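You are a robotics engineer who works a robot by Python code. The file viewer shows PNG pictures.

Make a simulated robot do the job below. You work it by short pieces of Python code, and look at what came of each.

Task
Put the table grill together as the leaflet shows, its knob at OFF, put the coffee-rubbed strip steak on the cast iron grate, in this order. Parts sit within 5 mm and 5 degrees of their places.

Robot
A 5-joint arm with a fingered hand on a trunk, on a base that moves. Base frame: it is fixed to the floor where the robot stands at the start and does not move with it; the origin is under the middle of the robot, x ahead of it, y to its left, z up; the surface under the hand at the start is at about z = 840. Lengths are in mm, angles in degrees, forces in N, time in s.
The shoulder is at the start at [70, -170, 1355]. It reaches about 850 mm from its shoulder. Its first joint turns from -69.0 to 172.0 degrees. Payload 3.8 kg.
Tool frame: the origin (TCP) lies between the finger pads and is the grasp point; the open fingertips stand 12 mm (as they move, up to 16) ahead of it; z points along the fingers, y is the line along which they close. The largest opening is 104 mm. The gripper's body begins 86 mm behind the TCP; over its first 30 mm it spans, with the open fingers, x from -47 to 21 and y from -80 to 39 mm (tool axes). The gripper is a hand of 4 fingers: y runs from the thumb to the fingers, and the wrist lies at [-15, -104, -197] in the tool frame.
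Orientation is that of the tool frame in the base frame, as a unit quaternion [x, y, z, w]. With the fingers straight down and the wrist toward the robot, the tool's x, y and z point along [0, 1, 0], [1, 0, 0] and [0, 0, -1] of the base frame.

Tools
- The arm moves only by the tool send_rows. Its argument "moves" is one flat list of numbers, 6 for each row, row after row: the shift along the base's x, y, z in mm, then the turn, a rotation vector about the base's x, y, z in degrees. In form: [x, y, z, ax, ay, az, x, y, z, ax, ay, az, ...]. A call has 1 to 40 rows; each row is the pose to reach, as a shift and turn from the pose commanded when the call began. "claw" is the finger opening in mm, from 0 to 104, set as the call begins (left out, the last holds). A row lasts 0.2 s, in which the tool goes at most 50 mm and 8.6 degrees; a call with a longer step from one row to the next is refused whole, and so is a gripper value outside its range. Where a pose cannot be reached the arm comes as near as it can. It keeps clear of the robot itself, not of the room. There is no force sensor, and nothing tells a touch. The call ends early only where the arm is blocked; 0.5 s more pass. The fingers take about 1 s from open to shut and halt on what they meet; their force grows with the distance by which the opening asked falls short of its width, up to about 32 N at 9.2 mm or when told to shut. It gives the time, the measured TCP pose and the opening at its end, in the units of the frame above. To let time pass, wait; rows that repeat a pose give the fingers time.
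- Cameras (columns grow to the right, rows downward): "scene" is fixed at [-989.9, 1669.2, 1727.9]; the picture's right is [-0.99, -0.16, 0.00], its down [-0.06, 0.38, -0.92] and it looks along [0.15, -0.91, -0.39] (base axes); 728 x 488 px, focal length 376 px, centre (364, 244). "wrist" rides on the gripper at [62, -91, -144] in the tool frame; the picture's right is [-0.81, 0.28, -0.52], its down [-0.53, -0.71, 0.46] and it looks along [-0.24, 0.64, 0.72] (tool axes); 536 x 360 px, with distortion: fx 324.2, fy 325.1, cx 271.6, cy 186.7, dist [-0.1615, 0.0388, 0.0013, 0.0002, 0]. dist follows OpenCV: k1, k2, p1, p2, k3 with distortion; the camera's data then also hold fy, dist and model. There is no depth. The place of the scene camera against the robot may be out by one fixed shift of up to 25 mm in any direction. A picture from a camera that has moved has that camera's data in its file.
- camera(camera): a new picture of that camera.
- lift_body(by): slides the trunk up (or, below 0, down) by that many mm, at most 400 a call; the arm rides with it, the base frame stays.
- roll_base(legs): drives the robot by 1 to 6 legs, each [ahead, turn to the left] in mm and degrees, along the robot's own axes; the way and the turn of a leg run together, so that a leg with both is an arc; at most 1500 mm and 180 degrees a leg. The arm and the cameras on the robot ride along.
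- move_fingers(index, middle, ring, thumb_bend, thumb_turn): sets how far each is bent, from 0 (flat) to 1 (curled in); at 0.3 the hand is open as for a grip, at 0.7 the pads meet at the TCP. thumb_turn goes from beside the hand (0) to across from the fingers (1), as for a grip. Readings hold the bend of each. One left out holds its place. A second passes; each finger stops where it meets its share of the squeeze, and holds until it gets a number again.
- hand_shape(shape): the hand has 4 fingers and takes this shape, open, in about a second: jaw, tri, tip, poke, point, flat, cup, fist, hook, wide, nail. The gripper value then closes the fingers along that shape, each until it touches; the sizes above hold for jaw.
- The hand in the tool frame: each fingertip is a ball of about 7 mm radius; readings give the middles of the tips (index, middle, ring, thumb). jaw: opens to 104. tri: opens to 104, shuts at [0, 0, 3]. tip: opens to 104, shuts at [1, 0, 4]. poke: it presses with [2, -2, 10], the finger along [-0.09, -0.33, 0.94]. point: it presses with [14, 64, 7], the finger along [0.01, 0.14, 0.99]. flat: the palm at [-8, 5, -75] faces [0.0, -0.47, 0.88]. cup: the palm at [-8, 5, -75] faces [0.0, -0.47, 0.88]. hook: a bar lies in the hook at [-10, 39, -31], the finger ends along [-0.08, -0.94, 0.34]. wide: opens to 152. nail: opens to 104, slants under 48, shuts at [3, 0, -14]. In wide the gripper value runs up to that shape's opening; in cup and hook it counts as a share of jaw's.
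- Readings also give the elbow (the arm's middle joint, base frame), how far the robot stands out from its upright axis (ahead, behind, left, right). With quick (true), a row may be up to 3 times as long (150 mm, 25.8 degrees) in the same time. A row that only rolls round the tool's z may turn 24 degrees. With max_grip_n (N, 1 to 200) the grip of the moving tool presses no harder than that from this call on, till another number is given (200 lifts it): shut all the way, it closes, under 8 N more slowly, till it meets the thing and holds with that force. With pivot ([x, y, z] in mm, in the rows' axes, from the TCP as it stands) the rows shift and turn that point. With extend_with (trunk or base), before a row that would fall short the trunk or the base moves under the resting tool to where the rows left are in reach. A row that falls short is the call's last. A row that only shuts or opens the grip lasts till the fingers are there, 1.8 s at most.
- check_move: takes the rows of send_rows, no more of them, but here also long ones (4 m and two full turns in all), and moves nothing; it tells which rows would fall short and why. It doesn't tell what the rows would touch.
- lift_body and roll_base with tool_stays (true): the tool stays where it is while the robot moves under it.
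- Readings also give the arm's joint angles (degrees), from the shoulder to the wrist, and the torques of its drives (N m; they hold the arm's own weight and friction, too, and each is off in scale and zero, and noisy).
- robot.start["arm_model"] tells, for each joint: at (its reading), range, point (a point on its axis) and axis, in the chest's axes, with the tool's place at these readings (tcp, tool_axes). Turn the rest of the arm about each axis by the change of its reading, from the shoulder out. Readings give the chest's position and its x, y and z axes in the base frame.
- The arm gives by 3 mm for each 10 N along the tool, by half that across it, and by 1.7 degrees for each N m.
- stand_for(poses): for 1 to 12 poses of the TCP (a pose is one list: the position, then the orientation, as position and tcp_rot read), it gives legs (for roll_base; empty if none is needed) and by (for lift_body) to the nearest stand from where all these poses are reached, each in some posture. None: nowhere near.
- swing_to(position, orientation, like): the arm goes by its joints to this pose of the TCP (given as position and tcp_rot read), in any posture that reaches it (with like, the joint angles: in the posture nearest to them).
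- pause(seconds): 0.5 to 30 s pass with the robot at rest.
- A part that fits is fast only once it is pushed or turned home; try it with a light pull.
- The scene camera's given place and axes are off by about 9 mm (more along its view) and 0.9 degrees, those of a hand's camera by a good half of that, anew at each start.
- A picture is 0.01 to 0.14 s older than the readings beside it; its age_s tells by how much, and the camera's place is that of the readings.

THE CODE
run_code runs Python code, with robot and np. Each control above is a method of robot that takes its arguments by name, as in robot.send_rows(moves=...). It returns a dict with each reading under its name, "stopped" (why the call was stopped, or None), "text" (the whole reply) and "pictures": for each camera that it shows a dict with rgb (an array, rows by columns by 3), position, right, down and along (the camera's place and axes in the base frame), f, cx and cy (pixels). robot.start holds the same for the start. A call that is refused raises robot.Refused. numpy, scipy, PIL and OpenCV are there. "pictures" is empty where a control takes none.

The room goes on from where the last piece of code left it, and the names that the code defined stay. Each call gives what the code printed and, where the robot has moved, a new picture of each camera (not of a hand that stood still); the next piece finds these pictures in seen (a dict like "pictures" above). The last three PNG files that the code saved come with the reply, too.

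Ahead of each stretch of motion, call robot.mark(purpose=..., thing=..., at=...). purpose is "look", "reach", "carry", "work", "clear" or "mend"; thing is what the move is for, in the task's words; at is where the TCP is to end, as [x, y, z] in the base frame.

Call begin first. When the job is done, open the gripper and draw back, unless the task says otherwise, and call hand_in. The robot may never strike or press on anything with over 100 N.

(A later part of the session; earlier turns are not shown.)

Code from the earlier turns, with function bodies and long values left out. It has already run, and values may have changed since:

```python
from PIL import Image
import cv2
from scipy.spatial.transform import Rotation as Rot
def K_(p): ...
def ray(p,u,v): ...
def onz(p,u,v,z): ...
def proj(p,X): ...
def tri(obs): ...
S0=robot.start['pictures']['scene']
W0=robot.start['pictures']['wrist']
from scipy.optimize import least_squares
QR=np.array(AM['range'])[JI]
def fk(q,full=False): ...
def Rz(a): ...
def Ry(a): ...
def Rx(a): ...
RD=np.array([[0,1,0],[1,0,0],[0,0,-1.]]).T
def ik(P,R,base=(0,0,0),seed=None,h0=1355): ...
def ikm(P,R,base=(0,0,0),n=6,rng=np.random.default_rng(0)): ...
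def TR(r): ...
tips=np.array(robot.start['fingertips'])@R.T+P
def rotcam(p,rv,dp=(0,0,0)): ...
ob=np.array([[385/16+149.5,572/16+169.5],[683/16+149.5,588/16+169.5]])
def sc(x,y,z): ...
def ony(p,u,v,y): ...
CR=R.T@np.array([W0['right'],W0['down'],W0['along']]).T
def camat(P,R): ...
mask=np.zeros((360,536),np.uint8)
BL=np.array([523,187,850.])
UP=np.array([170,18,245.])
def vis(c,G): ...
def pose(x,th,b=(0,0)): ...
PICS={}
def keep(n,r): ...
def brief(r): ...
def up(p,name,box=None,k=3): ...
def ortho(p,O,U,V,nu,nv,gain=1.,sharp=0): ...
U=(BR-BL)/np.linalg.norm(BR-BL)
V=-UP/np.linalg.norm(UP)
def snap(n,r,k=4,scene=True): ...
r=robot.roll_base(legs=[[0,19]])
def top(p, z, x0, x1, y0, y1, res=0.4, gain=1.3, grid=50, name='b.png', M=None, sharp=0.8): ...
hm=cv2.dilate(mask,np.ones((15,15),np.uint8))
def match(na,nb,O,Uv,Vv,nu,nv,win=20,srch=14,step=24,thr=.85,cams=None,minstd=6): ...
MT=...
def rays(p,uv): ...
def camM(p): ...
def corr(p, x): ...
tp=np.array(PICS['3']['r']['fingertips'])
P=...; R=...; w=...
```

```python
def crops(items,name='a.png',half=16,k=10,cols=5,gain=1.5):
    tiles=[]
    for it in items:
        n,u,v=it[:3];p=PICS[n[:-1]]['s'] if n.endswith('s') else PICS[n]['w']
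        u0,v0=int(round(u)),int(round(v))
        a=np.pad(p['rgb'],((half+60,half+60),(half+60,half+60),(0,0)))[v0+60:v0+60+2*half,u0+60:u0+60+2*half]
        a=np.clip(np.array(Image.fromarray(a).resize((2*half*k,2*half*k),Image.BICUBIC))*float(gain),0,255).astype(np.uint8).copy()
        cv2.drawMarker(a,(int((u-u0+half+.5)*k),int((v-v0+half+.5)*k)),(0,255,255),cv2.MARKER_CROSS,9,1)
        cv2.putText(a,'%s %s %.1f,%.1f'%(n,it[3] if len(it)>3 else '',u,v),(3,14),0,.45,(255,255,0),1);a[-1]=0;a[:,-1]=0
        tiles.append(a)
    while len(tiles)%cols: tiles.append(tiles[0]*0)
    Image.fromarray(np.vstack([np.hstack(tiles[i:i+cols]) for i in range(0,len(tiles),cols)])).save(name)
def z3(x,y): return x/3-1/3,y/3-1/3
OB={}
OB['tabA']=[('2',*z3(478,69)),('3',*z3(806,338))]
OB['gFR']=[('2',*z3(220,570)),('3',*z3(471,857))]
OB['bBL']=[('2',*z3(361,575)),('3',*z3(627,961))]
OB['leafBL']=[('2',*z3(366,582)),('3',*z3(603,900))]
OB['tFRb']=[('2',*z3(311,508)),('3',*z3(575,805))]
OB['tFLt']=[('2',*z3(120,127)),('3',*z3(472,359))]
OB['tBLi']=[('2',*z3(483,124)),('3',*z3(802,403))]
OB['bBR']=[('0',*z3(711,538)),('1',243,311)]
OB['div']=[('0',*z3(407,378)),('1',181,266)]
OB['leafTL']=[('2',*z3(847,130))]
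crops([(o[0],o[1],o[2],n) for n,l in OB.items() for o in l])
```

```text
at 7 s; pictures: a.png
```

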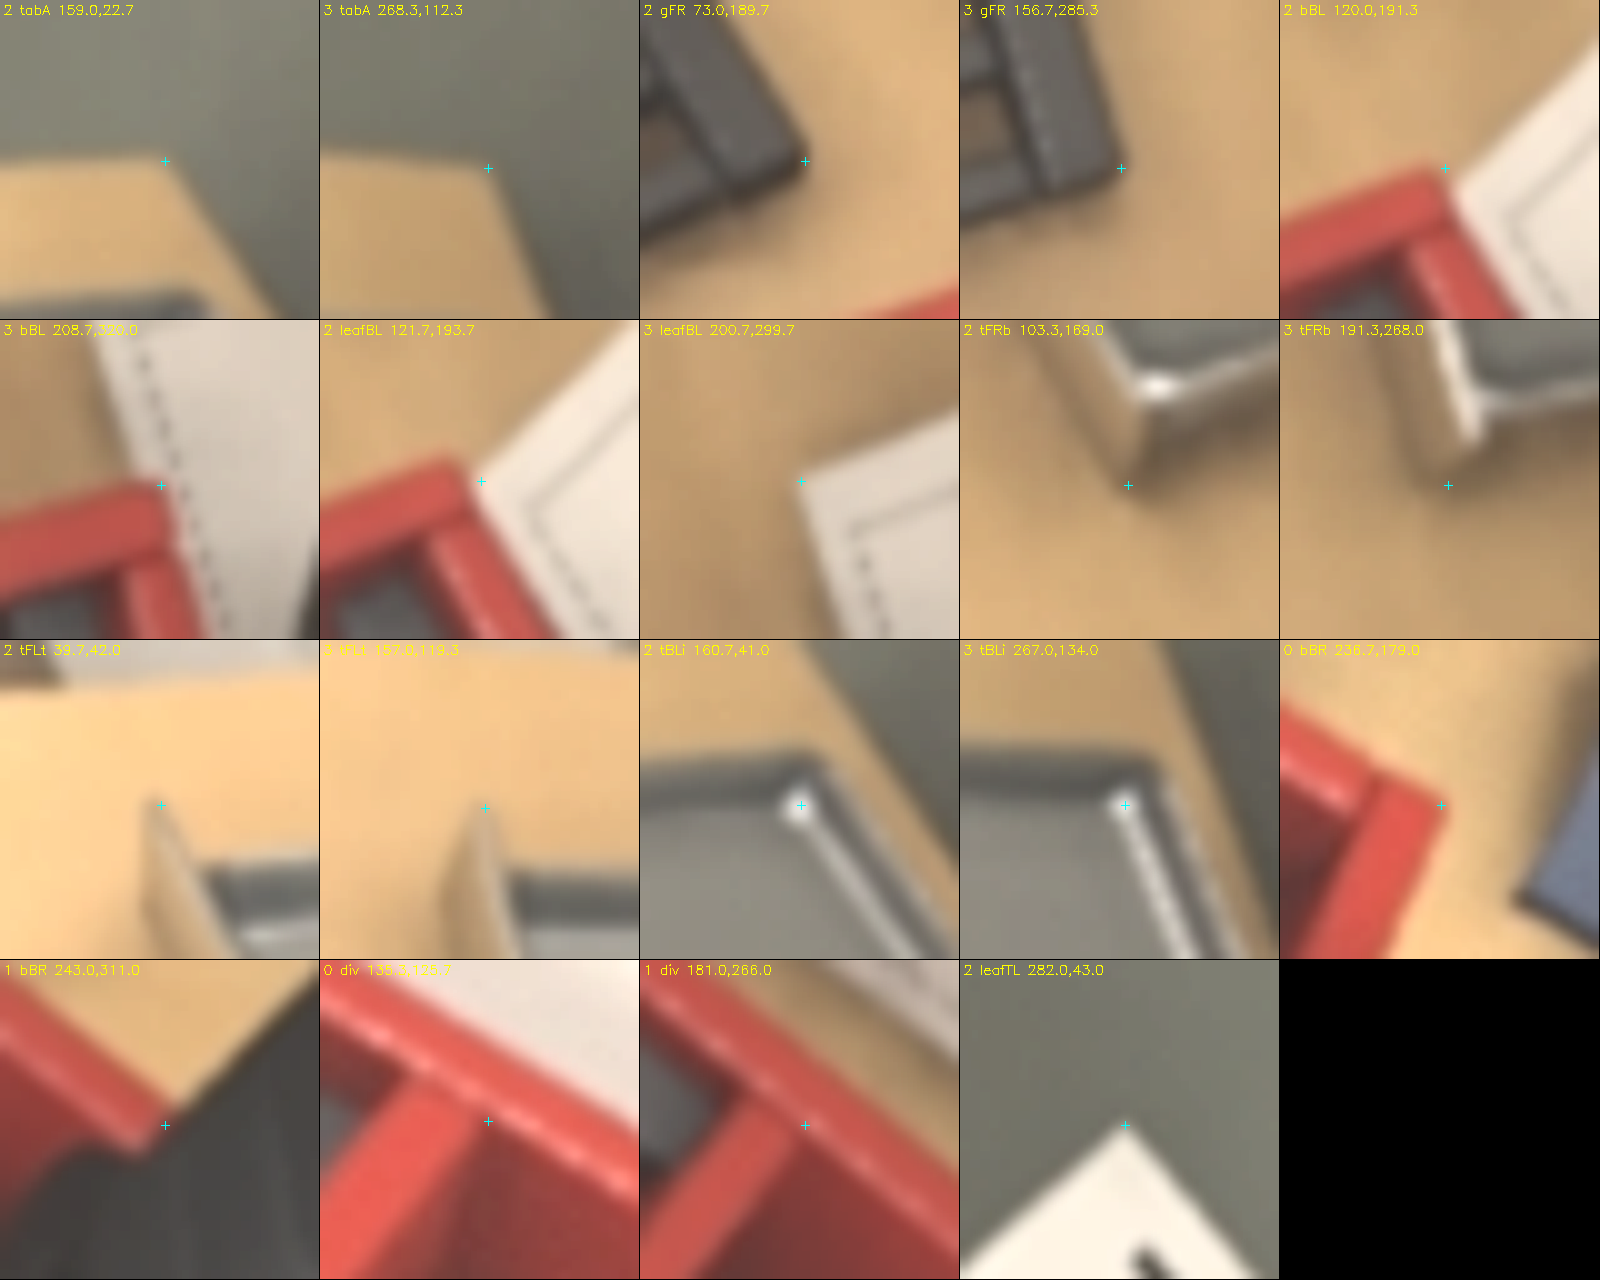

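```python
OB['tabA']=[('2',158.9,22.2),('3',268.3,112.2)]
OB['bBL']=[('2',119.3,190.8),('3',208.5,319.3)]
OB['tFLt']=[('2',39.0,41.2),('3',157.0,118.8)]
OB['tBLi']=[('2',160.3,41.2),('3',266.9,133.9)]
OB['div']=[('0',134.9,125.6),('1',179.9,265.5)]
for k in ('leafBL','tFRb','bBR','leafTL'): OB.pop(k)
for i,m in enumerate(MT): OB['m%d'%i]=[(m[0],*m[1]),(m[2],*m[3])]
# more matches: grate (z 850) between views 2 and 3, body floor between 0,1,2
m=match('2','3',np.array([480,480,848.]),np.array([0,-.6,0]),np.array([-.6,0,0]),500,250,srch=8,thr=.8);print(len(m))
ZK={'tabA':(840,2.)}
CPn=np.array([62,-91,-144.]);
TIPOB=[(np.array([6.1,57.9,2.9]),340/14+254.5,332/14+149.5),(np.array([-10.9,58.8,2.8]),624/14+254.5,520/14+149.5)]
CRn=np.array([[-0.81,0.28,-0.52],[-0.53,-0.71,0.46],[-0.24,0.64,0.72]]).T
u_,s_,v_=np.linalg.svd((CRn+CR)/2);CRn=u_@v_
def nominal(n):
    # mean of the picture's own pose and the pose read at the end of the move
    w=dict(PICS[n]['w']);r=PICS[n]['r']
    M=camM(w);p=np.array(w['position'],float)
    if r is not None and 'tcp_rot' in r and n!='0':
        P,R=TR(r);M=(M+R@CRn)/2;p=(p+P+R@CPn)/2
    u_,s_,v_=np.linalg.svd(M);w['right'],w['down'],w['along']=(u_@v_).T;w['position']=p;return w
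def BA(views,x0=None,verbose=True):
    nom={n:nominal(n) for n in views};vi={n:i for i,n in enumerate(views)}
    names=[k for k,l in OB.items() if sum(o[0] in vi for o in l)>=2]
    pi=[];ci=[];dd=[]
    for j,k in enumerate(names):
        for o in OB[k]:
            if o[0] in vi: pi.append(j);ci.append(vi[o[0]]);dd.append(rays(nom[o[0]],[o[1:3]])[0])
    pi=np.array(pi);ci=np.array(ci);dd=np.array(dd);sig=np.array([.7 if names[j][0]=='m' and names[j][1].isdigit() else .5 for j in pi])
    tc=dict(W0);tc['position']=CPn;tc['right'],tc['down'],tc['along']=CRn.T
    def model(x):
        cams=[corr(corr(nom[n],x[6+6*i:12+6*i]),x[:6]) for i,n in enumerate(views)]
        Ms=np.array([camM(c) for c in cams]);Os=np.array([c['position'] for c in cams])
        d=np.einsum('nij,nj->ni',Ms[ci],dd);o=Os[ci];Pm=np.eye(3)-d[:,:,None]*d[:,None,:]
        A=np.zeros((len(names),3,3));b=np.zeros((len(names),3));np.add.at(A,pi,Pm);np.add.at(b,pi,np.einsum('nij,nj->ni',Pm,o))
        X=np.linalg.solve(A,b[...,None])[...,0];e=X[pi]-o;e=np.einsum('nji,nj->ni',Ms[ci],e/np.linalg.norm(e,axis=1)[:,None]-d)[:,:2]*324
        return cams,X,e
    def f(x):
        cams,X,e=model(x);c=corr(tc,x[:6])
        t=np.array([proj(c,a)[0]-[u,v] for a,u,v in TIPOB]).ravel()/1.2
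        zk=[(X[names.index(k),2]-z)/s for k,(z,s) in ZK.items() if k in names]
        v=x[6:].reshape(-1,6)
        return np.r_[(e/sig[:,None]).ravel(),t,zk,x[:3]/np.radians(.45),x[3:6]/3.5,(v[:,:3]/np.radians(.1)).ravel(),(v[:,3:]/.7).ravel()]
    r=least_squares(f,np.zeros(6+6*len(views)),x_scale=np.tile([.003]*3+[1]*3,1+len(views)),loss='soft_l1',f_scale=2)
    cams,X,e=model(r.x);cov=np.linalg.inv(r.jac.T@r.jac);sd_=np.sqrt(np.diag(cov))[:6]
    if verbose: print('hand-eye',np.degrees(r.x[:3]).round(2).tolist(),r.x[3:6],'sd',np.degrees(sd_[:3]).round(2).tolist(),sd_[3:],'rms',np.sqrt((e**2).mean()).round(2),'tips',r.fun[e.size:e.size+2*len(TIPOB)])
    return r.x[:6],dict(zip(views,cams)),dict(zip(names,X))
HE,CAM,XP=BA(['0','1','2','3'])
for k,v in XP.items():
    if not(k[0]=='m' and k[1].isdigit()): print(k,v,tri([(CAM[o[0]],o[1],o[2]) for o in OB[k]])[1])
```

```text
11
hand-eye [0.14, 0.21, 0.07] [ 5.1 -0.1  0.2] sd [0.25, 0.33, 0.15] [1.4 1.1 2.7] rms 0.05 tips [ 0.   0.3  0.2 -0.3]
tabA [762.  548.9 840. ] [[-0.1, 0.0], [0.1, -0.0]]
gFR [469.9 212.1 845.2] [[0.3, -0.2], [-0.4, 0.1]]
bBL [494.5 150.4 939.6] [[-0.3, 0.2], [0.3, -0.1]]
tFLt [498.7 471.4 868. ] [[-0.1, 0.0], [0.1, -0.0]]
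tBLi [733.5 482.5 845.9] [[-0.0, 0.0], [0.0, -0.0]]
div [ 502.6 -142.9  933.1] [[-0.4, 0.1], [0.3, -0.0]]
at 7 s; pictures: none, as the robot has not moved
```

```python
def zoom(p,box,k=10,gain=1.5,name=None,lines=None,pts=None,gamma=1.,tick=10):
    a=p['rgb'][box[1]:box[3],box[0]:box[2]].astype(np.float32)
    a=cv2.resize(a,None,fx=k,fy=k,interpolation=cv2.INTER_CUBIC)
    a=np.clip(255*np.clip(a/255,0,1)**gamma*gain,0,255).astype(np.uint8).copy()
    T=lambda uv:((np.asarray(uv)-box[:2]+.5)*k)
    if tick:
        for u in range(-(-box[0]//tick)*tick,box[2],tick):
            x=int((u-box[0]+.5)*k);cv2.line(a,(x,0),(x,6),(255,255,0));cv2.putText(a,str(u),(x-10,18),0,.4,(255,255,0))
        for v in range(-(-box[1]//tick)*tick,box[3],tick):
            y=int((v-box[1]+.5)*k);cv2.line(a,(0,y),(6,y),(255,255,0));cv2.putText(a,str(v),(8,y+4),0,.4,(255,255,0))
    for L in lines or []:
        L=np.array(L,float);X=np.vstack([np.linspace(L[i],L[i+1],8) for i in range(len(L)-1)])
        if ((X-p['position'])@p['along']/np.linalg.norm(X-p['position'],axis=1)).min()<.5: continue
        cv2.polylines(a,[(T(proj(p,X))*16).astype(np.int32)],False,(0,255,255),1,cv2.LINE_AA,4)
    for X in pts if pts is not None else []:
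        cv2.drawMarker(a,tuple(T(proj(p,X)[0]).astype(int).tolist()),(0,255,0),cv2.MARKER_CROSS,9,1)
    if name: Image.fromarray(a).save(name)
    return a
def side(ims,name):
    h=max(i.shape[0] for i in ims);Image.fromarray(np.hstack([np.pad(i,((0,h-i.shape[0]),(0,4),(0,0))) for i in ims])).save(name)
side([zoom(CAM['2'],(5,75,85,135),10,gamma=.7,gain=1.3),zoom(CAM['3'],(110,160,190,220),10,gamma=.7,gain=1.3)],'a.png')
sa=dict(PICS['3']['s']);sa['rgb']=np.mean([PICS[n]['s']['rgb'] for n in '123'],0)
zoom(sa,(15,245,195,305),9,gamma=.7,gain=1.3,name='b.png')
zoom(sa,(115,210,225,275),14,gamma=.7,gain=1.3,name='c.png');
```

```text
at 7 s; pictures: a.png, b.png, c.png
```

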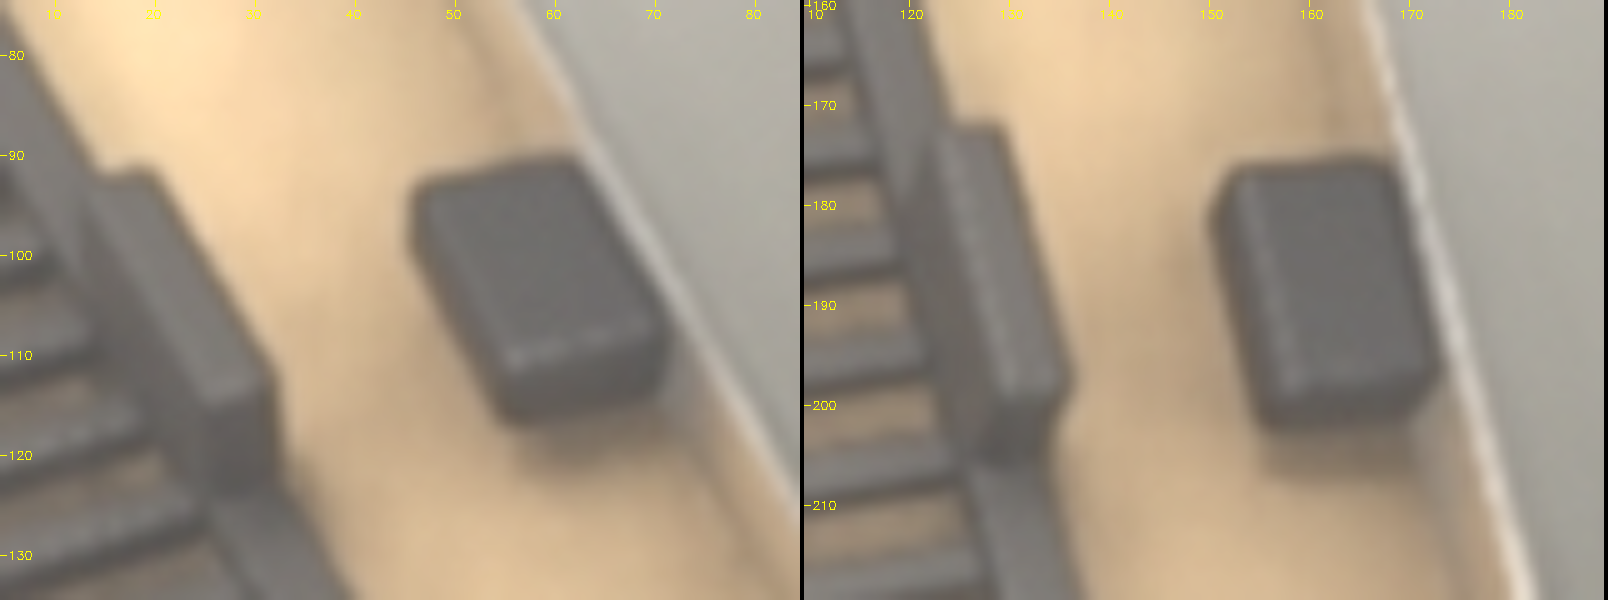

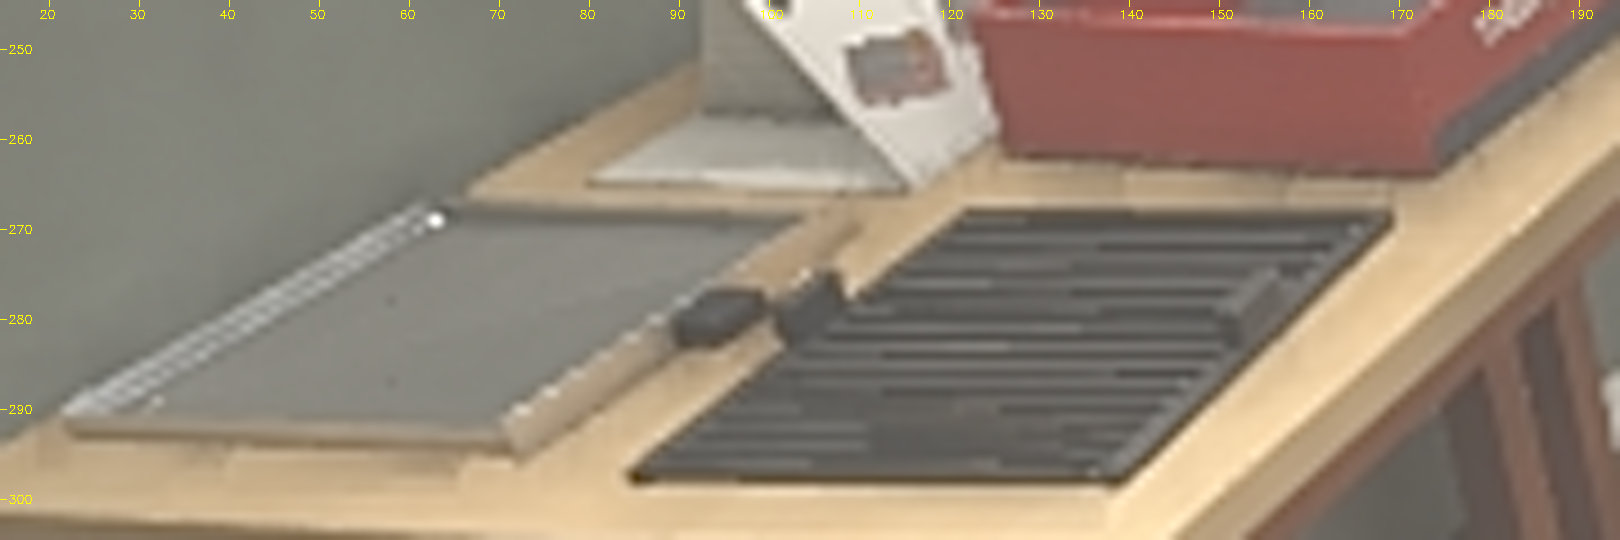

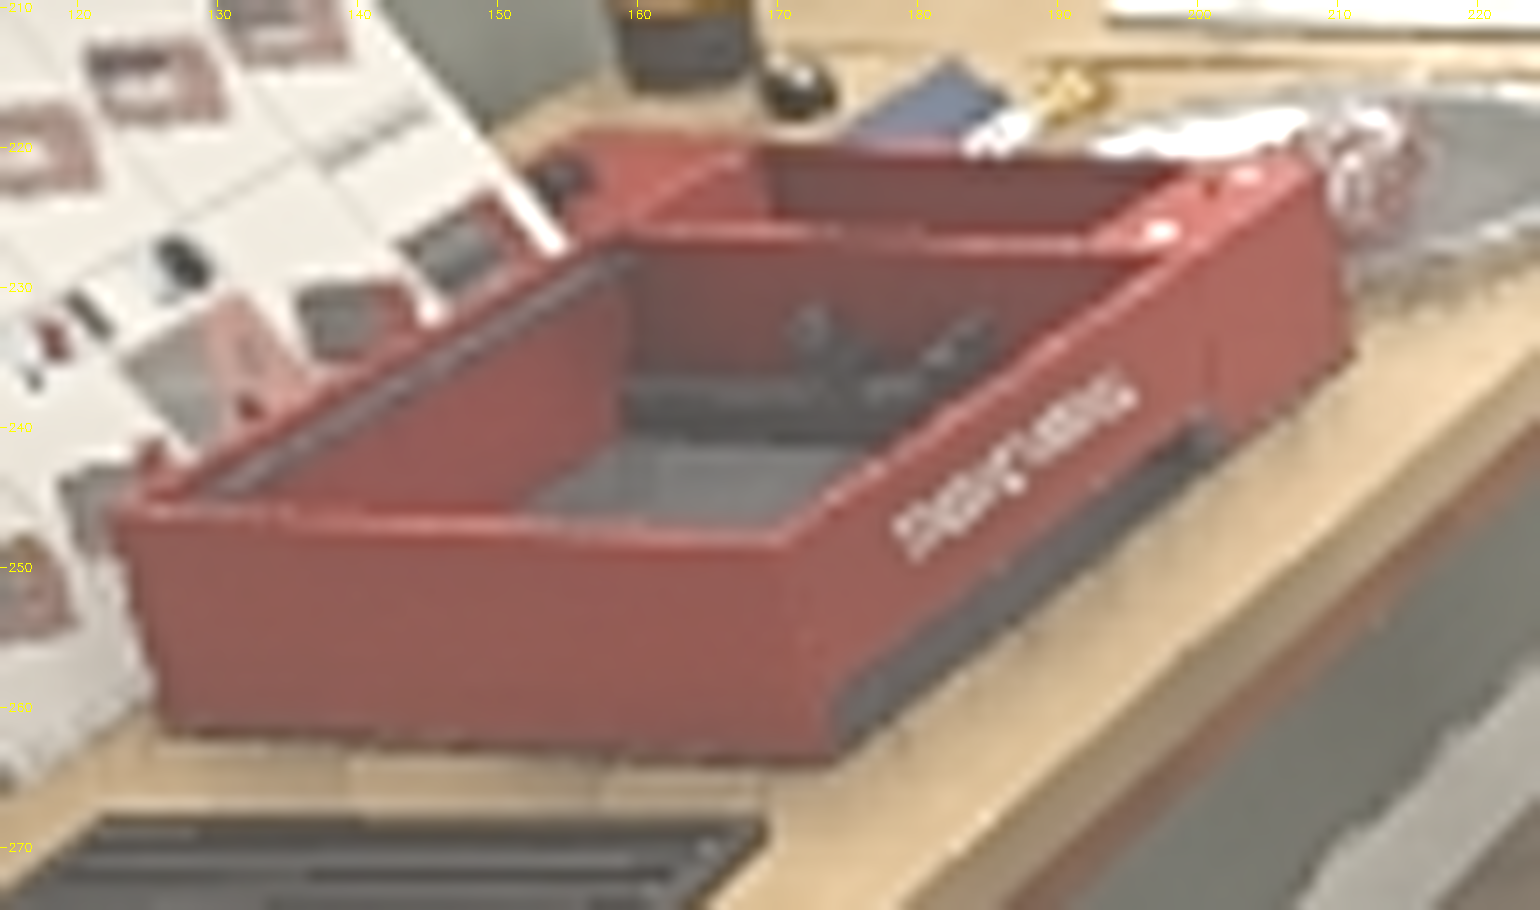

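```python
def T_(*o):
    X,e=tri([(CAM[a],u,v) for a,u,v in o]);return X,e
for n,a,b in [('hFLt',(46.5,93.0),(152.3,175.8)),('hBLt',(62,90),(168.4,174.8)),('hFRt',(55.7,110.7),(157.6,198.2)),('hBRt',(71.7,107),(173.4,197)),('hFRb',(55,117.3),(155.1,202.7)),('hBRb',(70.5,114.5),(170.6,201.5)),('hFLb',(45,99),(149.6,180.7)),
  ('tabFL',(14.5,92),(123.6,171.8)),('tabBL',(20.2,91.1),(129.4,171.5)),('tabFR',(25.8,114.7),(129.9,199.3)),('tabBR',(32.3,112.5),(136.6,198.3)),('tabFRb',(25.8,124),(127.1,206.5))]:
    print(n,*T_(('2',*a),('3',*b)))
side([zoom(CAM['2'],(30,25,220,180),5,gamma=.8,gain=1.3),zoom(CAM['3'],(145,110,305,280),5,gamma=.8,gain=1.3)],'a.png')
side([zoom(CAM['2'],(0,180,140,310),6,gamma=.6,gain=1.3),zoom(CAM['1'],(70,240,210,360),6,gamma=.6,gain=1.3)],'b.png')
zoom(CAM['0'],(0,100,250,360),5,gamma=.6,gain=1.3,name='c.png');
```

```text
hFLt [482.6 370.1 859.5] [[-0.2, 0.1], [0.3, -0.1]]
hBLt [506.6 371.8 859.9] [[0.3, -0.2], [-0.3, 0.1]]
hFRt [484.1 330.4 865.3] [[-0.2, 0.1], [0.2, -0.1]]
hBRt [507.5 331.6 866.1] [[-0.2, 0.1], [0.2, -0.1]]
hFRb [483.5 329.8 851.2] [[0.0, -0.0], [-0.0, 0.0]]
hBRb [507.8 332.6 847.9] [[0.3, -0.2], [-0.3, 0.1]]
hFLb [479.6 365.8 851.7] [[-0.0, 0.0], [0.0, -0.0]]
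tabFL [438.4 367.5 874.1] [[-0.4, 0.2], [0.4, -0.1]]
tabBL [446.3 368.5 873.2] [[-0.2, 0.1], [0.2, -0.1]]
tabFR [442.5 324.2 876.1] [[-0.1, 0.0], [0.1, -0.0]]
tabBR [451.1 324.8 877.7] [[-0.0, 0.0], [0.0, -0.0]]
tabFRb [441.  320.7 860.6] [[0.0, -0.0], [-0.0, 0.0]]
at 7 s; pictures: a.png, b.png, c.png
```

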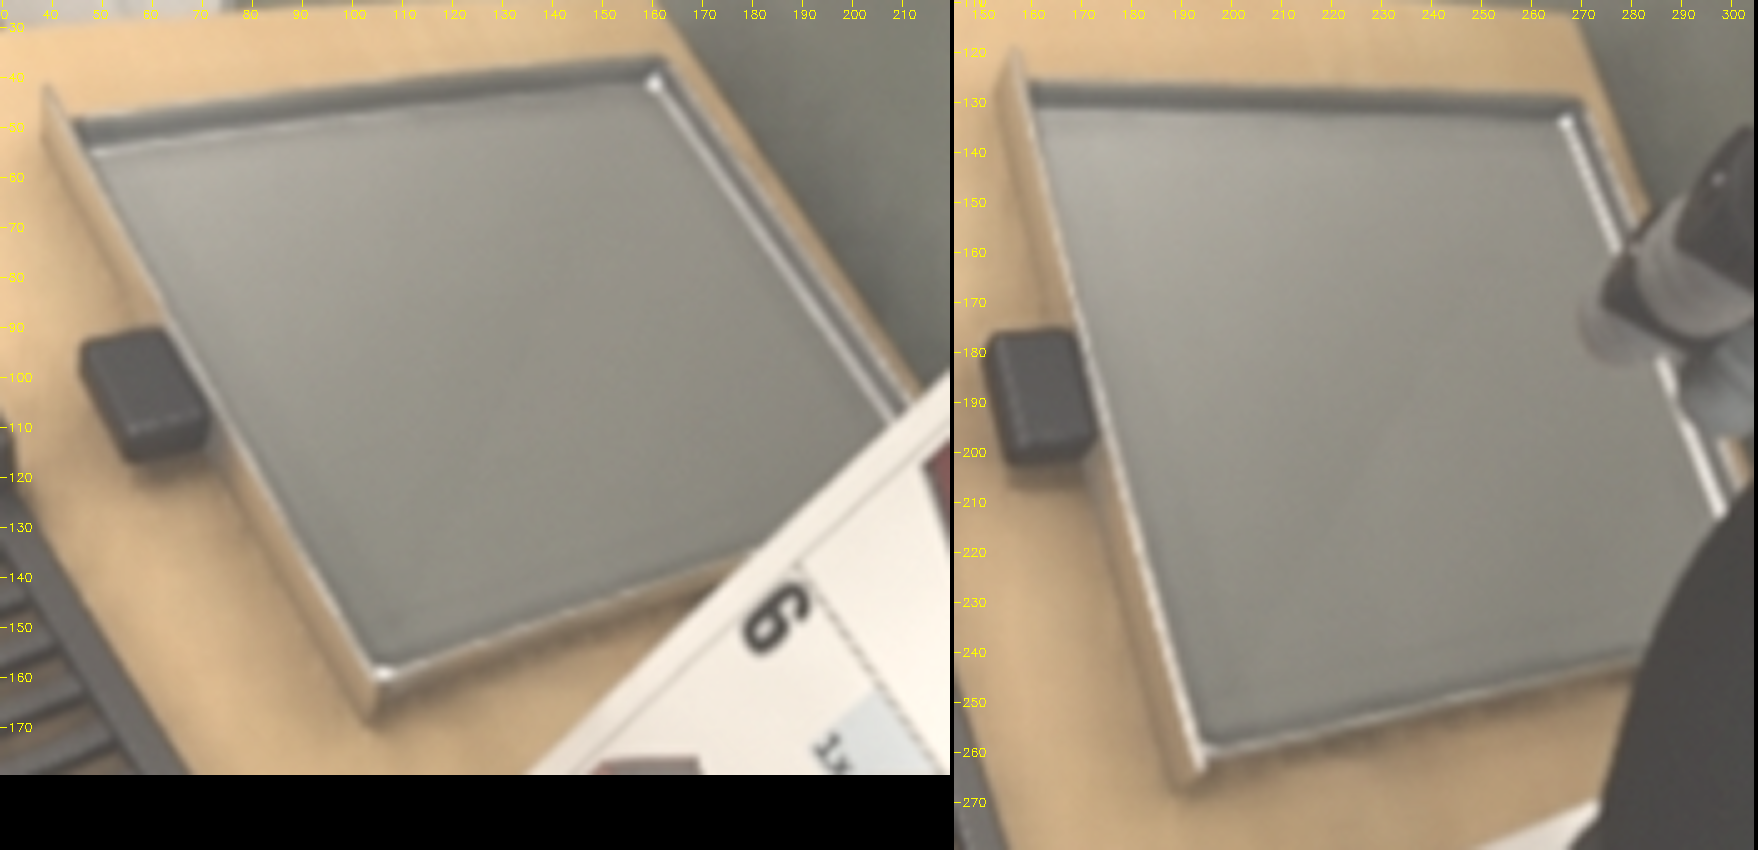

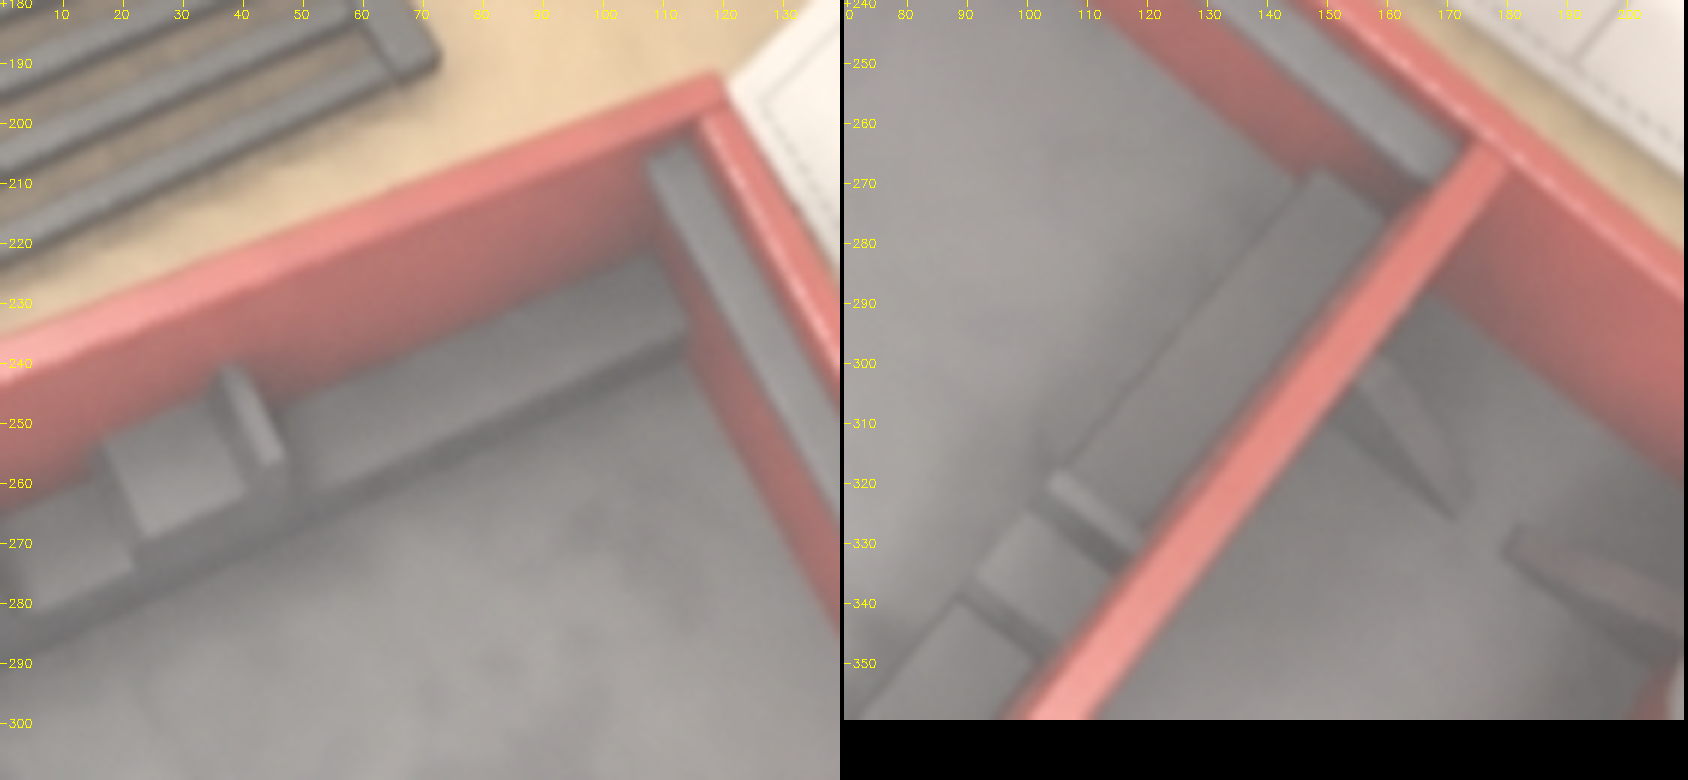

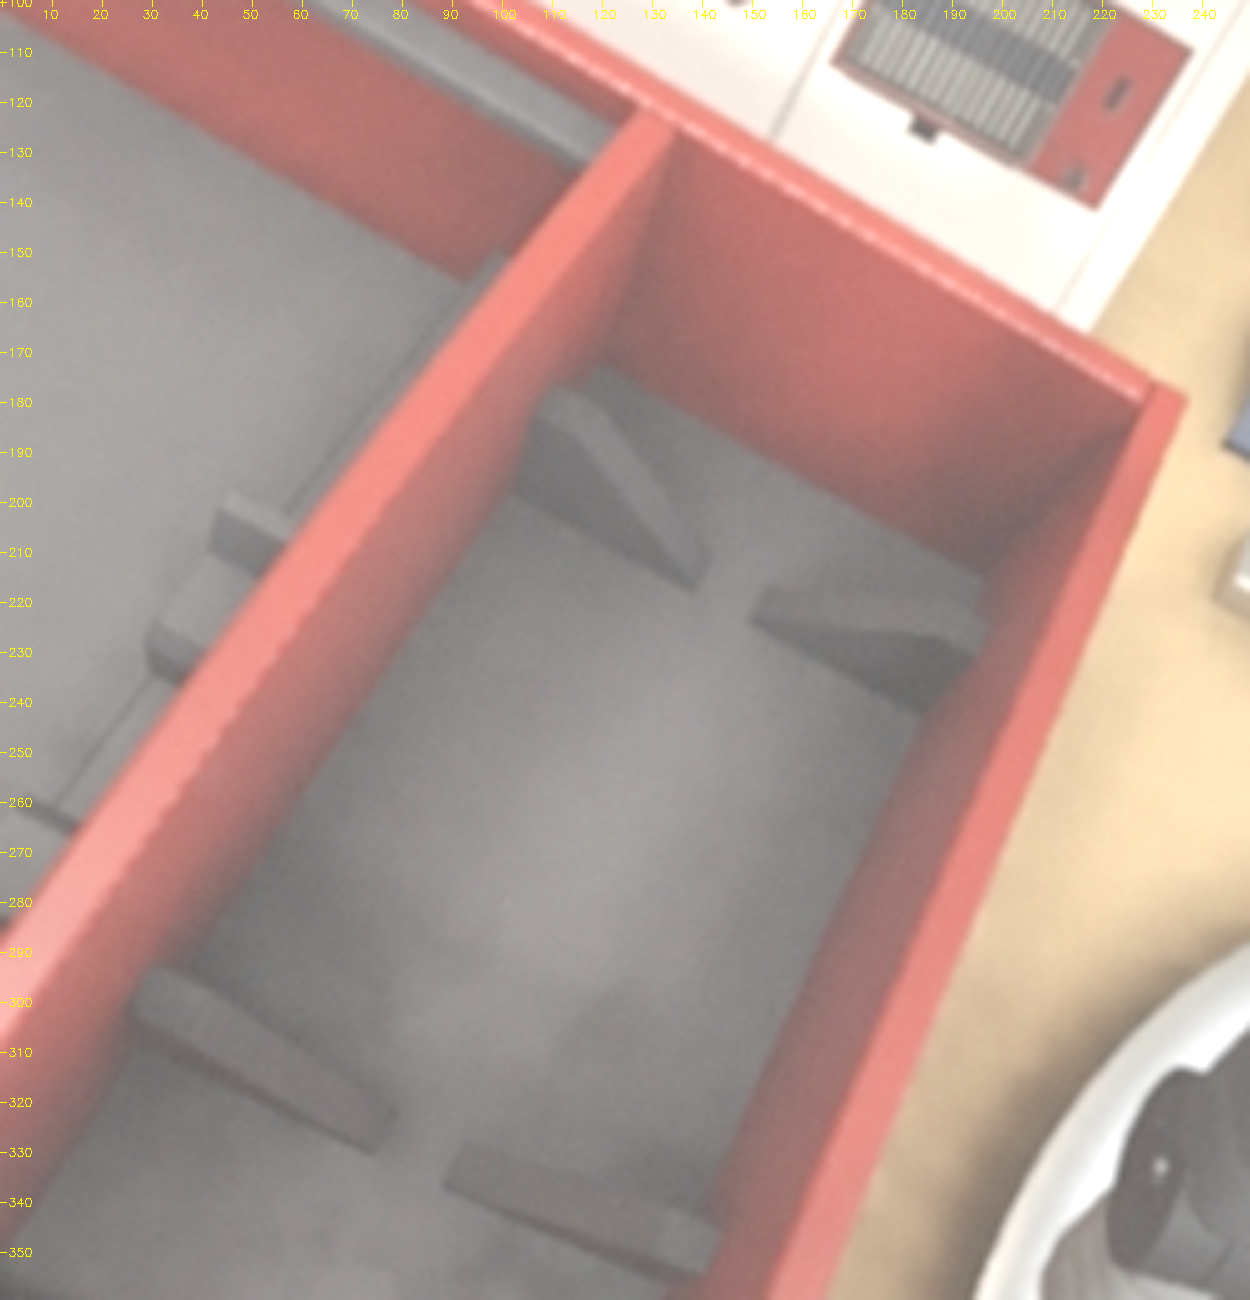

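```python
bBR=onz(CAM['0'],237.2,179.0,936);print('bBR',bBR,onz(CAM['2'],119.3,190.8,936),onz(CAM['3'],208.5,319.3,936),onz(CAM['0'],134.9,125.6,936),onz(CAM['1'],179.9,265.5,936))
SO=[(XP['tabA'],4.4,299.8),(onz(CAM['2'],119.3,190.8,936),122.2,245.9),(bBR,168.1,219.9),(onz(CAM['3'],156.7,284.5,848),121.4,267.8),(onz(CAM['3'],110.5,116.2,848),84.2,297.2),(tips[3],*ob[1]),(tips[0],*ob[0])]
def fitS():
    def f(x): return np.r_[np.array([proj(rotcam(S0,x[:3],x[3:]),a)[0]-[u,v] for a,u,v in SO]).ravel()/.5,x[:3]/.012,x[3:]/15]
    r=least_squares(f,np.zeros(6),x_scale=[.01]*3+[10]*3,loss='soft_l1');print(np.degrees(r.x[:3]),r.x[3:],r.fun[:-6].reshape(-1,2).T*.5);return r.x
scx=fitS()
def scam(n=None,img=None):
    c=rotcam(S0,scx[:3],scx[3:]);c['rgb']=img if img is not None else PICS[n]['s']['rgb'];return c
it=[]
for n in '23':
    P,R=TR(PICS[n]['r']);tp=np.array(PICS[n]['r']['fingertips'])@R.T+P
    uv=proj(scam(n),tp.mean(0))[0].astype(int)
    it.append(zoom(scam(n),(uv[0]-25,uv[1]-25,uv[0]+25,uv[1]+20),14,pts=tp,gamma=.7,gain=1.2))
side(it,'a.png')
S=scam(img=sa['rgb'])
for n,(u,v,z) in dict(FLt=(171.1,248.4,936),FLb=(173.9,264.1,840),BLb=(126.1,261.9,840),FRt=(208.4,221.3,936),FRb=(211.3,234.6,840),slotRb=(201.8,241.6,840),gFL=(139.5,297.5,848),gFR=(169.3,268.2,848),tab=(141.2,307.6,840)).items(): print(n,onz(S,u,v,z))
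```

```text
bBR [ 513.2 -248.1  936. ] [496.2 152.  936. ] [495.6 150.5 936. ] [ 500.7 -143.8  936. ] [ 501.1 -142.5  936. ]
[ 0.9  0.3 -0.3] [-1.   2.9 -4.4] [[-0.  -0.5  0.2  0.5 -0.1  0.1 -0.1]
 [-0.   0.6 -0.4  0.  -0.2 -0.1  0.3]]
FLt [235.7 131.5 936. ]
FLb [250.1 118.6 840. ]
BLb [510.6 136.8 840. ]
FRt [ 258.4 -259.3  936. ]
FRb [ 269.4 -282.3  840. ]
slotRb [ 267.8 -173.5  840. ]
gFL [189.6 448.  848. ]
gFR [233.8 177.6 848. ]
tab [138.4 506.6 840. ]
at 7 s; pictures: a.png
```

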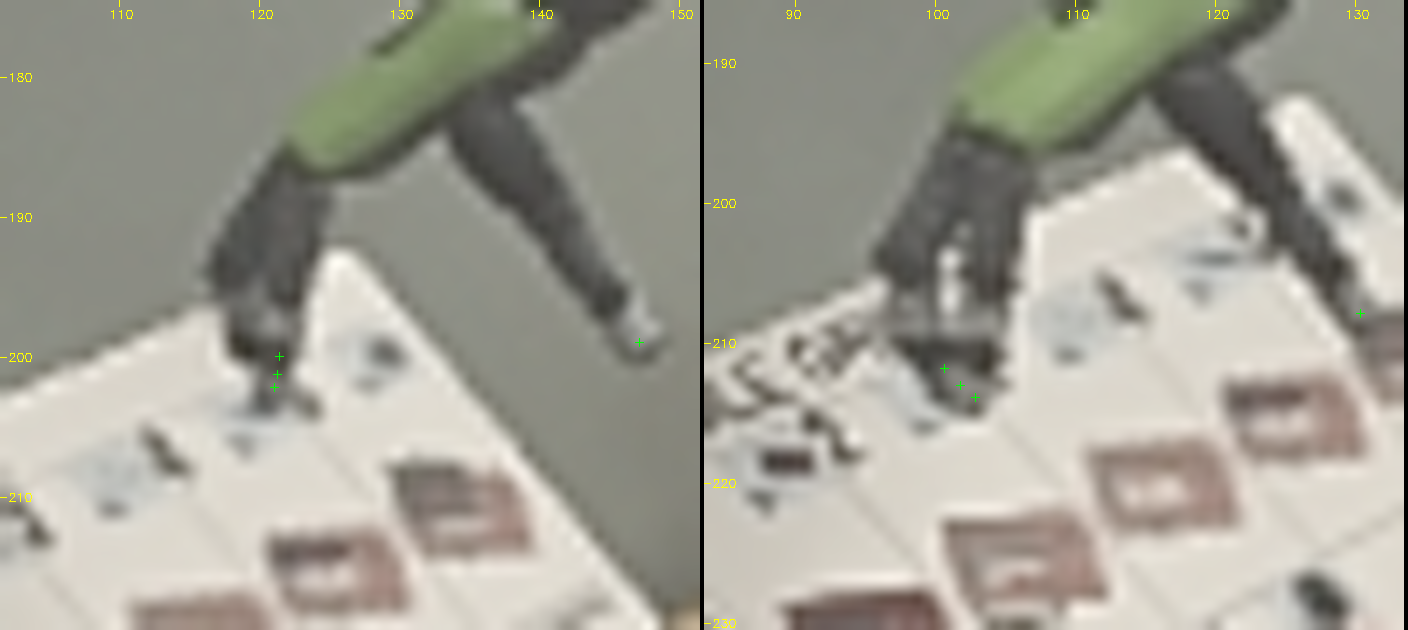

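```python
def frame(o,yaw): return (np.array(o,float),Rz(yaw))
def toF(F,X): return (np.asarray(X,float)-F[0])@F[1]
def frF(F,X): return np.asarray(X,float)@F[1].T+F[0]
def onF(p,u,v,F,ax,val):
    o,d=ray(p,u,v);o=toF(F,o);d=d@F[1];return o+d*(val-o[ax])/d[ax]
def boxl(F,lo,hi):
    x0,y0,z0=lo;x1,y1,z1=hi
    L=[[(x0,y0,z),(x1,y0,z),(x1,y1,z),(x0,y1,z),(x0,y0,z)] for z in (z0,z1)]+[[(x,y,z0),(x,y,z1)] for x in(x0,x1) for y in (y0,y1)]
    return [frF(F,l) for l in L]
FB=frame([495.9,151.2,0],2.45)   # back left top corner of the body; x = depth, y = left
print('inner corner',onF(CAM['2'],115.8,199,FB,2,936))
print('div',onF(CAM['1'],179.9,265.5,FB,2,936),onF(CAM['1'],173.5,262.5,FB,2,936),onF(CAM['0'],127,120.5,FB,2,936),onF(CAM['0'],134.9,125.6,FB,2,936),onF(CAM['0'],237.2,179,FB,2,936),onF(CAM['0'],226,181,FB,2,936))
print('left rail wall',[onF(CAM['2'],u,v,FB,1,-8) for u,v in((106,222),(50,246))],'front edge at back wall',onF(CAM['2'],114,233.5,FB,0,-8),onF(CAM['2'],114,238.5,FB,0,-8))
print('right rail at back wall',onF(CAM['1'],149,268,FB,0,-8),onF(CAM['1'],146,271,FB,0,-8),onF(CAM['0'],99,150.5,FB,0,-8),onF(CAM['0'],93,155.5,FB,0,-8))
print('floor at back wall',onF(CAM['0'],50,133,FB,0,-8),onF(CAM['1'],125,254,FB,0,-8),onF(CAM['2'],128,265,FB,0,-8),'bay',onF(CAM['0'],160,194,FB,0,-8))
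print('ledge',onF(CAM['2'],107.5,206,FB,1,-8),onF(CAM['2'],114,203,FB,1,-8))
for z in (850,852,854):
    print(z,[onz(CAM[n],u,v,z) for n,u,v in(('3',160,125.8),('3',270,129),('2',44,48.5),('2',163,36),('3',196,260.5),('3',282,241),('2',108,160),('2',178,135))])
for z in (863,867):
    print(z,[onz(CAM[n],u,v,z) for n,u,v in(('3',157,119),('3',194,263),('2',39,41.5),('2',105,160))])
print([onz(CAM[n],u,v,840) for n,u,v in(('3',153,130),('3',191,268.5),('2',38,51),('2',103,170))])
```

```text
inner corner [ -7.8  -7.  936. ]
div [  -7.3 -293.7  936. ] [  -9.4 -286.   936. ] [  -7.5 -286.8  936. ] [  -7.9 -295.   936. ] [   0.2 -399.7  936. ] [  -8.8 -390.6  936. ]
left rail wall [array([-12.3,  -8. , 874.5]), array([-82.7,  -8. , 872.8])] front edge at back wall [ -8.  -23.7 866.5] [ -8.  -26.9 855.4]
right rail at back wall [  -8.  -269.   867.9] [  -8.  -268.5  851.6] [  -8.  -268.   870.1] [  -8.  -262.6  855.4]
floor at back wall [  -8.  -210.4  850.4] [  -8.  -233.1  850. ] [ -8.  -65.9 853. ] bay [  -8.  -344.4  855.3]
ledge [-17.1  -8.  927.2] [ -9.4  -8.  928.7]
850 [array([508.5, 471.7, 850. ]), array([742.2, 493.1, 850. ]), array([507.4, 473.5, 850. ]), array([743.5, 493.4, 850. ]), array([530.3, 238.2, 850. ]), array([690.1, 252.6, 850. ]), array([530.4, 239.5, 850. ]), array([658.8, 253.3, 850. ])]
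852 [array([507.8, 470.1, 852. ]), array([740.4, 491.5, 852. ]), array([506.8, 471.4, 852. ]), array([741.8, 491.2, 852. ]), array([529.5, 237.7, 852. ]), array([688.5, 252.1, 852. ]), array([529.7, 238.4, 852. ]), array([657.4, 252.2, 852. ])]
854 [array([507.1, 468.6, 854. ]), array([738.6, 489.8, 854. ]), array([506.2, 469.2, 854. ]), array([740.1, 489. , 854. ]), array([528.7, 237.3, 854. ]), array([687. , 251.5, 854. ]), array([529. , 237.3, 854. ]), array([656.1, 251. , 854. ])]
863 [array([500.3, 475. , 863. ]), array([521.4, 231.9, 863. ]), array([500.1, 476.3, 863. ]), array([521.8, 233.7, 863. ])]
867 [array([498.9, 471.7, 867. ]), array([519.8, 231. , 867. ]), array([498.9, 471.9, 867. ]), array([520.4, 231.6, 867. ])]
[array([498.9, 469.2, 840. ]), array([524.5, 229.9, 840. ]), array([499.5, 479.3, 840. ]), array([520.6, 230.9, 840. ])]
at 7 s; pictures: none, as the robot has not moved
```

```python
s0=scam(img=S0['rgb'])
for n,(x,y) in dict(legFL_a=(830,818),legFL_b=(878,820),legFL_c=(899,782),legBL=(410,778),legBR=(937,192),leg2=(975,152)).items(): print(n,onz(s0,x/5-.4,y/5+280-.4,0))
s2=scam('2');s3=scam('3')
side([zoom(s2,(170,200,320,420),4,gamma=.7,gain=1.2),zoom(s3,(150,50,320,270),4,gamma=.7,gain=1.2)],'a.png')
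print([onz(s0,u,v,z) for u,v,z in((244,283,840),)] )
FT=frame([138.4,506.6,0],3.9)
def Rtool(yaw,pitch=0,roll=0):
    # pitch: fingers lean along the closing direction (toward the fingers' side); roll: fingers lean toward tool +x
    return Rz(yaw)@Ry(-pitch)@Rx(roll)@RD
print(np.round(Rtool(0,7,7),2).tolist())
Pg=np.array([496,351,853.]);Rg=Rtool(5,7,7)
for th in (5,15,25,35):
    print('heading',th)
    for ry in (-350,-400,-450,-500,-550):
        row=[]
        for rx in (400,450,500,550,600,650):
            b=Pg[:2]-(Rz(th)@[rx,ry,0])[:2];x,e=ik(Pg,Rg,(*b,th))
            mg=np.minimum(x[:5]-QR[:,0],QR[:,1]-x[:5]).min()
            row.append('(%4d,%4d)h%4d m%2d d%3d'%(*b,x[5],mg,np.linalg.norm(b-[175,500])) if e<1 else ' '*25)
        print(ry,' '.join(row))
```

```text
legFL_a [226.3 497.9   0. ]
legFL_b [176.2 492.    0. ]
legFL_c [181.9 447.6   0. ]
legBL [690.9 526.2   0. ]
legBR [ 759.7 -529.7    0. ]
leg2 [ 763.7 -641.1    0. ]
[array([-193. ,  242.2,  840. ])]
[[-0.01, 0.99, 0.12], [0.99, 0.0, 0.12], [0.12, 0.12, -0.99]]
heading 5
-350 (  67, 664)h1237 m20 d197 (  17, 660)h1191 m21 d225 ( -32, 656)h1147 m23 d259 ( -82, 651)h1099 m17 d298 (-132, 647)h1037 m 8 d340                          
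-400 (  62, 714)h1262 m19 d242 (  12, 710)h1213 m21 d265 ( -36, 705)h1164 m22 d295 ( -86, 701)h1110 m23 d330 (-136, 697)h1043 m13 d368 (-186, 692)h 930 m 3 d409
-450 (  58, 764)h1273 m19 d289 (   8, 760)h1224 m20 d308 ( -41, 755)h1171 m22 d334 ( -91, 751)h1111 m23 d366 (-140, 746)h1034 m17 d401 (-190, 742)h 850 m 3 d438
-500 (  53, 814)h1271 m19 d336 (   4, 809)h1222 m20 d353 ( -45, 805)h1166 m21 d376 ( -95, 801)h1099 m23 d404 (-145, 796)h1005 m19 d436                          
-550 (  49, 864)h1258 m20 d385 (   0, 859)h1207 m20 d400 ( -50, 855)h1146 m21 d420 ( -99, 850)h1068 m23 d445 (-149, 846)h 887 m15 d474                          
heading 15
-350 (  19, 585)h1225 m18 d177 ( -29, 572)h1186 m19 d216 ( -77, 559)h1156 m19 d259 (-125, 546)h1127 m13 d304 (-174, 533)h1092 m 5 d350                          
-400 (   6, 633)h1257 m20 d215 ( -42, 620)h1211 m20 d248 ( -90, 607)h1172 m19 d286 (-138, 595)h1134 m19 d327 (-187, 582)h1091 m11 d371 (-235, 569)h1036 m 4 d416
-450 (  -6, 682)h1275 m20 d257 ( -55, 669)h1226 m20 d285 (-103, 656)h1181 m19 d319 (-151, 643)h1135 m19 d356 (-200, 630)h1083 m16 d397 (-248, 617)h1014 m 8 d439
-500 ( -19, 730)h1279 m20 d301 ( -68, 717)h1230 m20 d326 (-116, 704)h1180 m20 d356 (-164, 691)h1128 m19 d389 (-212, 678)h1065 m19 d427 (-261, 665)h 971 m10 d466
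-550 ( -32, 778)h1270 m20 d347 ( -81, 765)h1221 m20 d369 (-129, 752)h1168 m20 d395 (-177, 739)h1107 m19 d426 (-225, 726)h1027 m19 d460                          
heading 25
-350 ( -14, 499)h1208 m12 d189 ( -59, 478)h1187 m15 d235 (-105, 456)h1178 m12 d283 (-150, 435)h1171 m 6 d331                                                    
-400 ( -35, 544)h1245 m20 d215 ( -80, 523)h1207 m17 d256 (-126, 502)h1184 m14 d301 (-171, 481)h1165 m12 d347 (-216, 459)h1145 m 6 d393 (-262, 438)h1122 m 0 d441
-450 ( -56, 589)h1269 m20 d248 (-102, 568)h1224 m18 d285 (-147, 547)h1190 m15 d325 (-192, 526)h1161 m13 d368 (-237, 505)h1131 m11 d412 (-283, 484)h1095 m 5 d458
-500 ( -77, 635)h1279 m20 d286 (-123, 613)h1232 m18 d319 (-168, 592)h1192 m16 d355 (-213, 571)h1154 m14 d395 (-259, 550)h1113 m12 d437 (-304, 529)h1062 m 9 d480
-550 ( -98, 680)h1276 m20 d328 (-144, 659)h1229 m18 d356 (-189, 638)h1184 m17 d389 (-234, 617)h1138 m15 d426 (-280, 595)h1085 m13 d465 (-325, 574)h1010 m11 d506
heading 35
-350 ( -32, 408)h1201 m 9 d226 ( -73, 379)h1214 m 4 d276                                                                                                        
-400 ( -61, 449)h1229 m16 d241 (-102, 420)h1214 m10 d288 (-143, 391)h1216 m 4 d335                                                                              
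-450 ( -89, 490)h1256 m18 d264 (-130, 461)h1225 m13 d308 (-171, 432)h1210 m 8 d353 (-212, 404)h1203 m 3 d399                                                    
-500 (-118, 531)h1272 m19 d295 (-159, 502)h1233 m14 d334 (-200, 473)h1207 m10 d376 (-241, 445)h1187 m 6 d419 (-282, 416)h1169 m 2 d464                          
-550 (-147, 572)h1275 m19 d330 (-188, 543)h1233 m15 d365 (-229, 514)h1200 m11 d404 (-270, 486)h1170 m 8 d445 (-310, 457)h1140 m 4 d487 (-351, 428)h1100 m 1 d531
at 7 s; pictures: a.png
```

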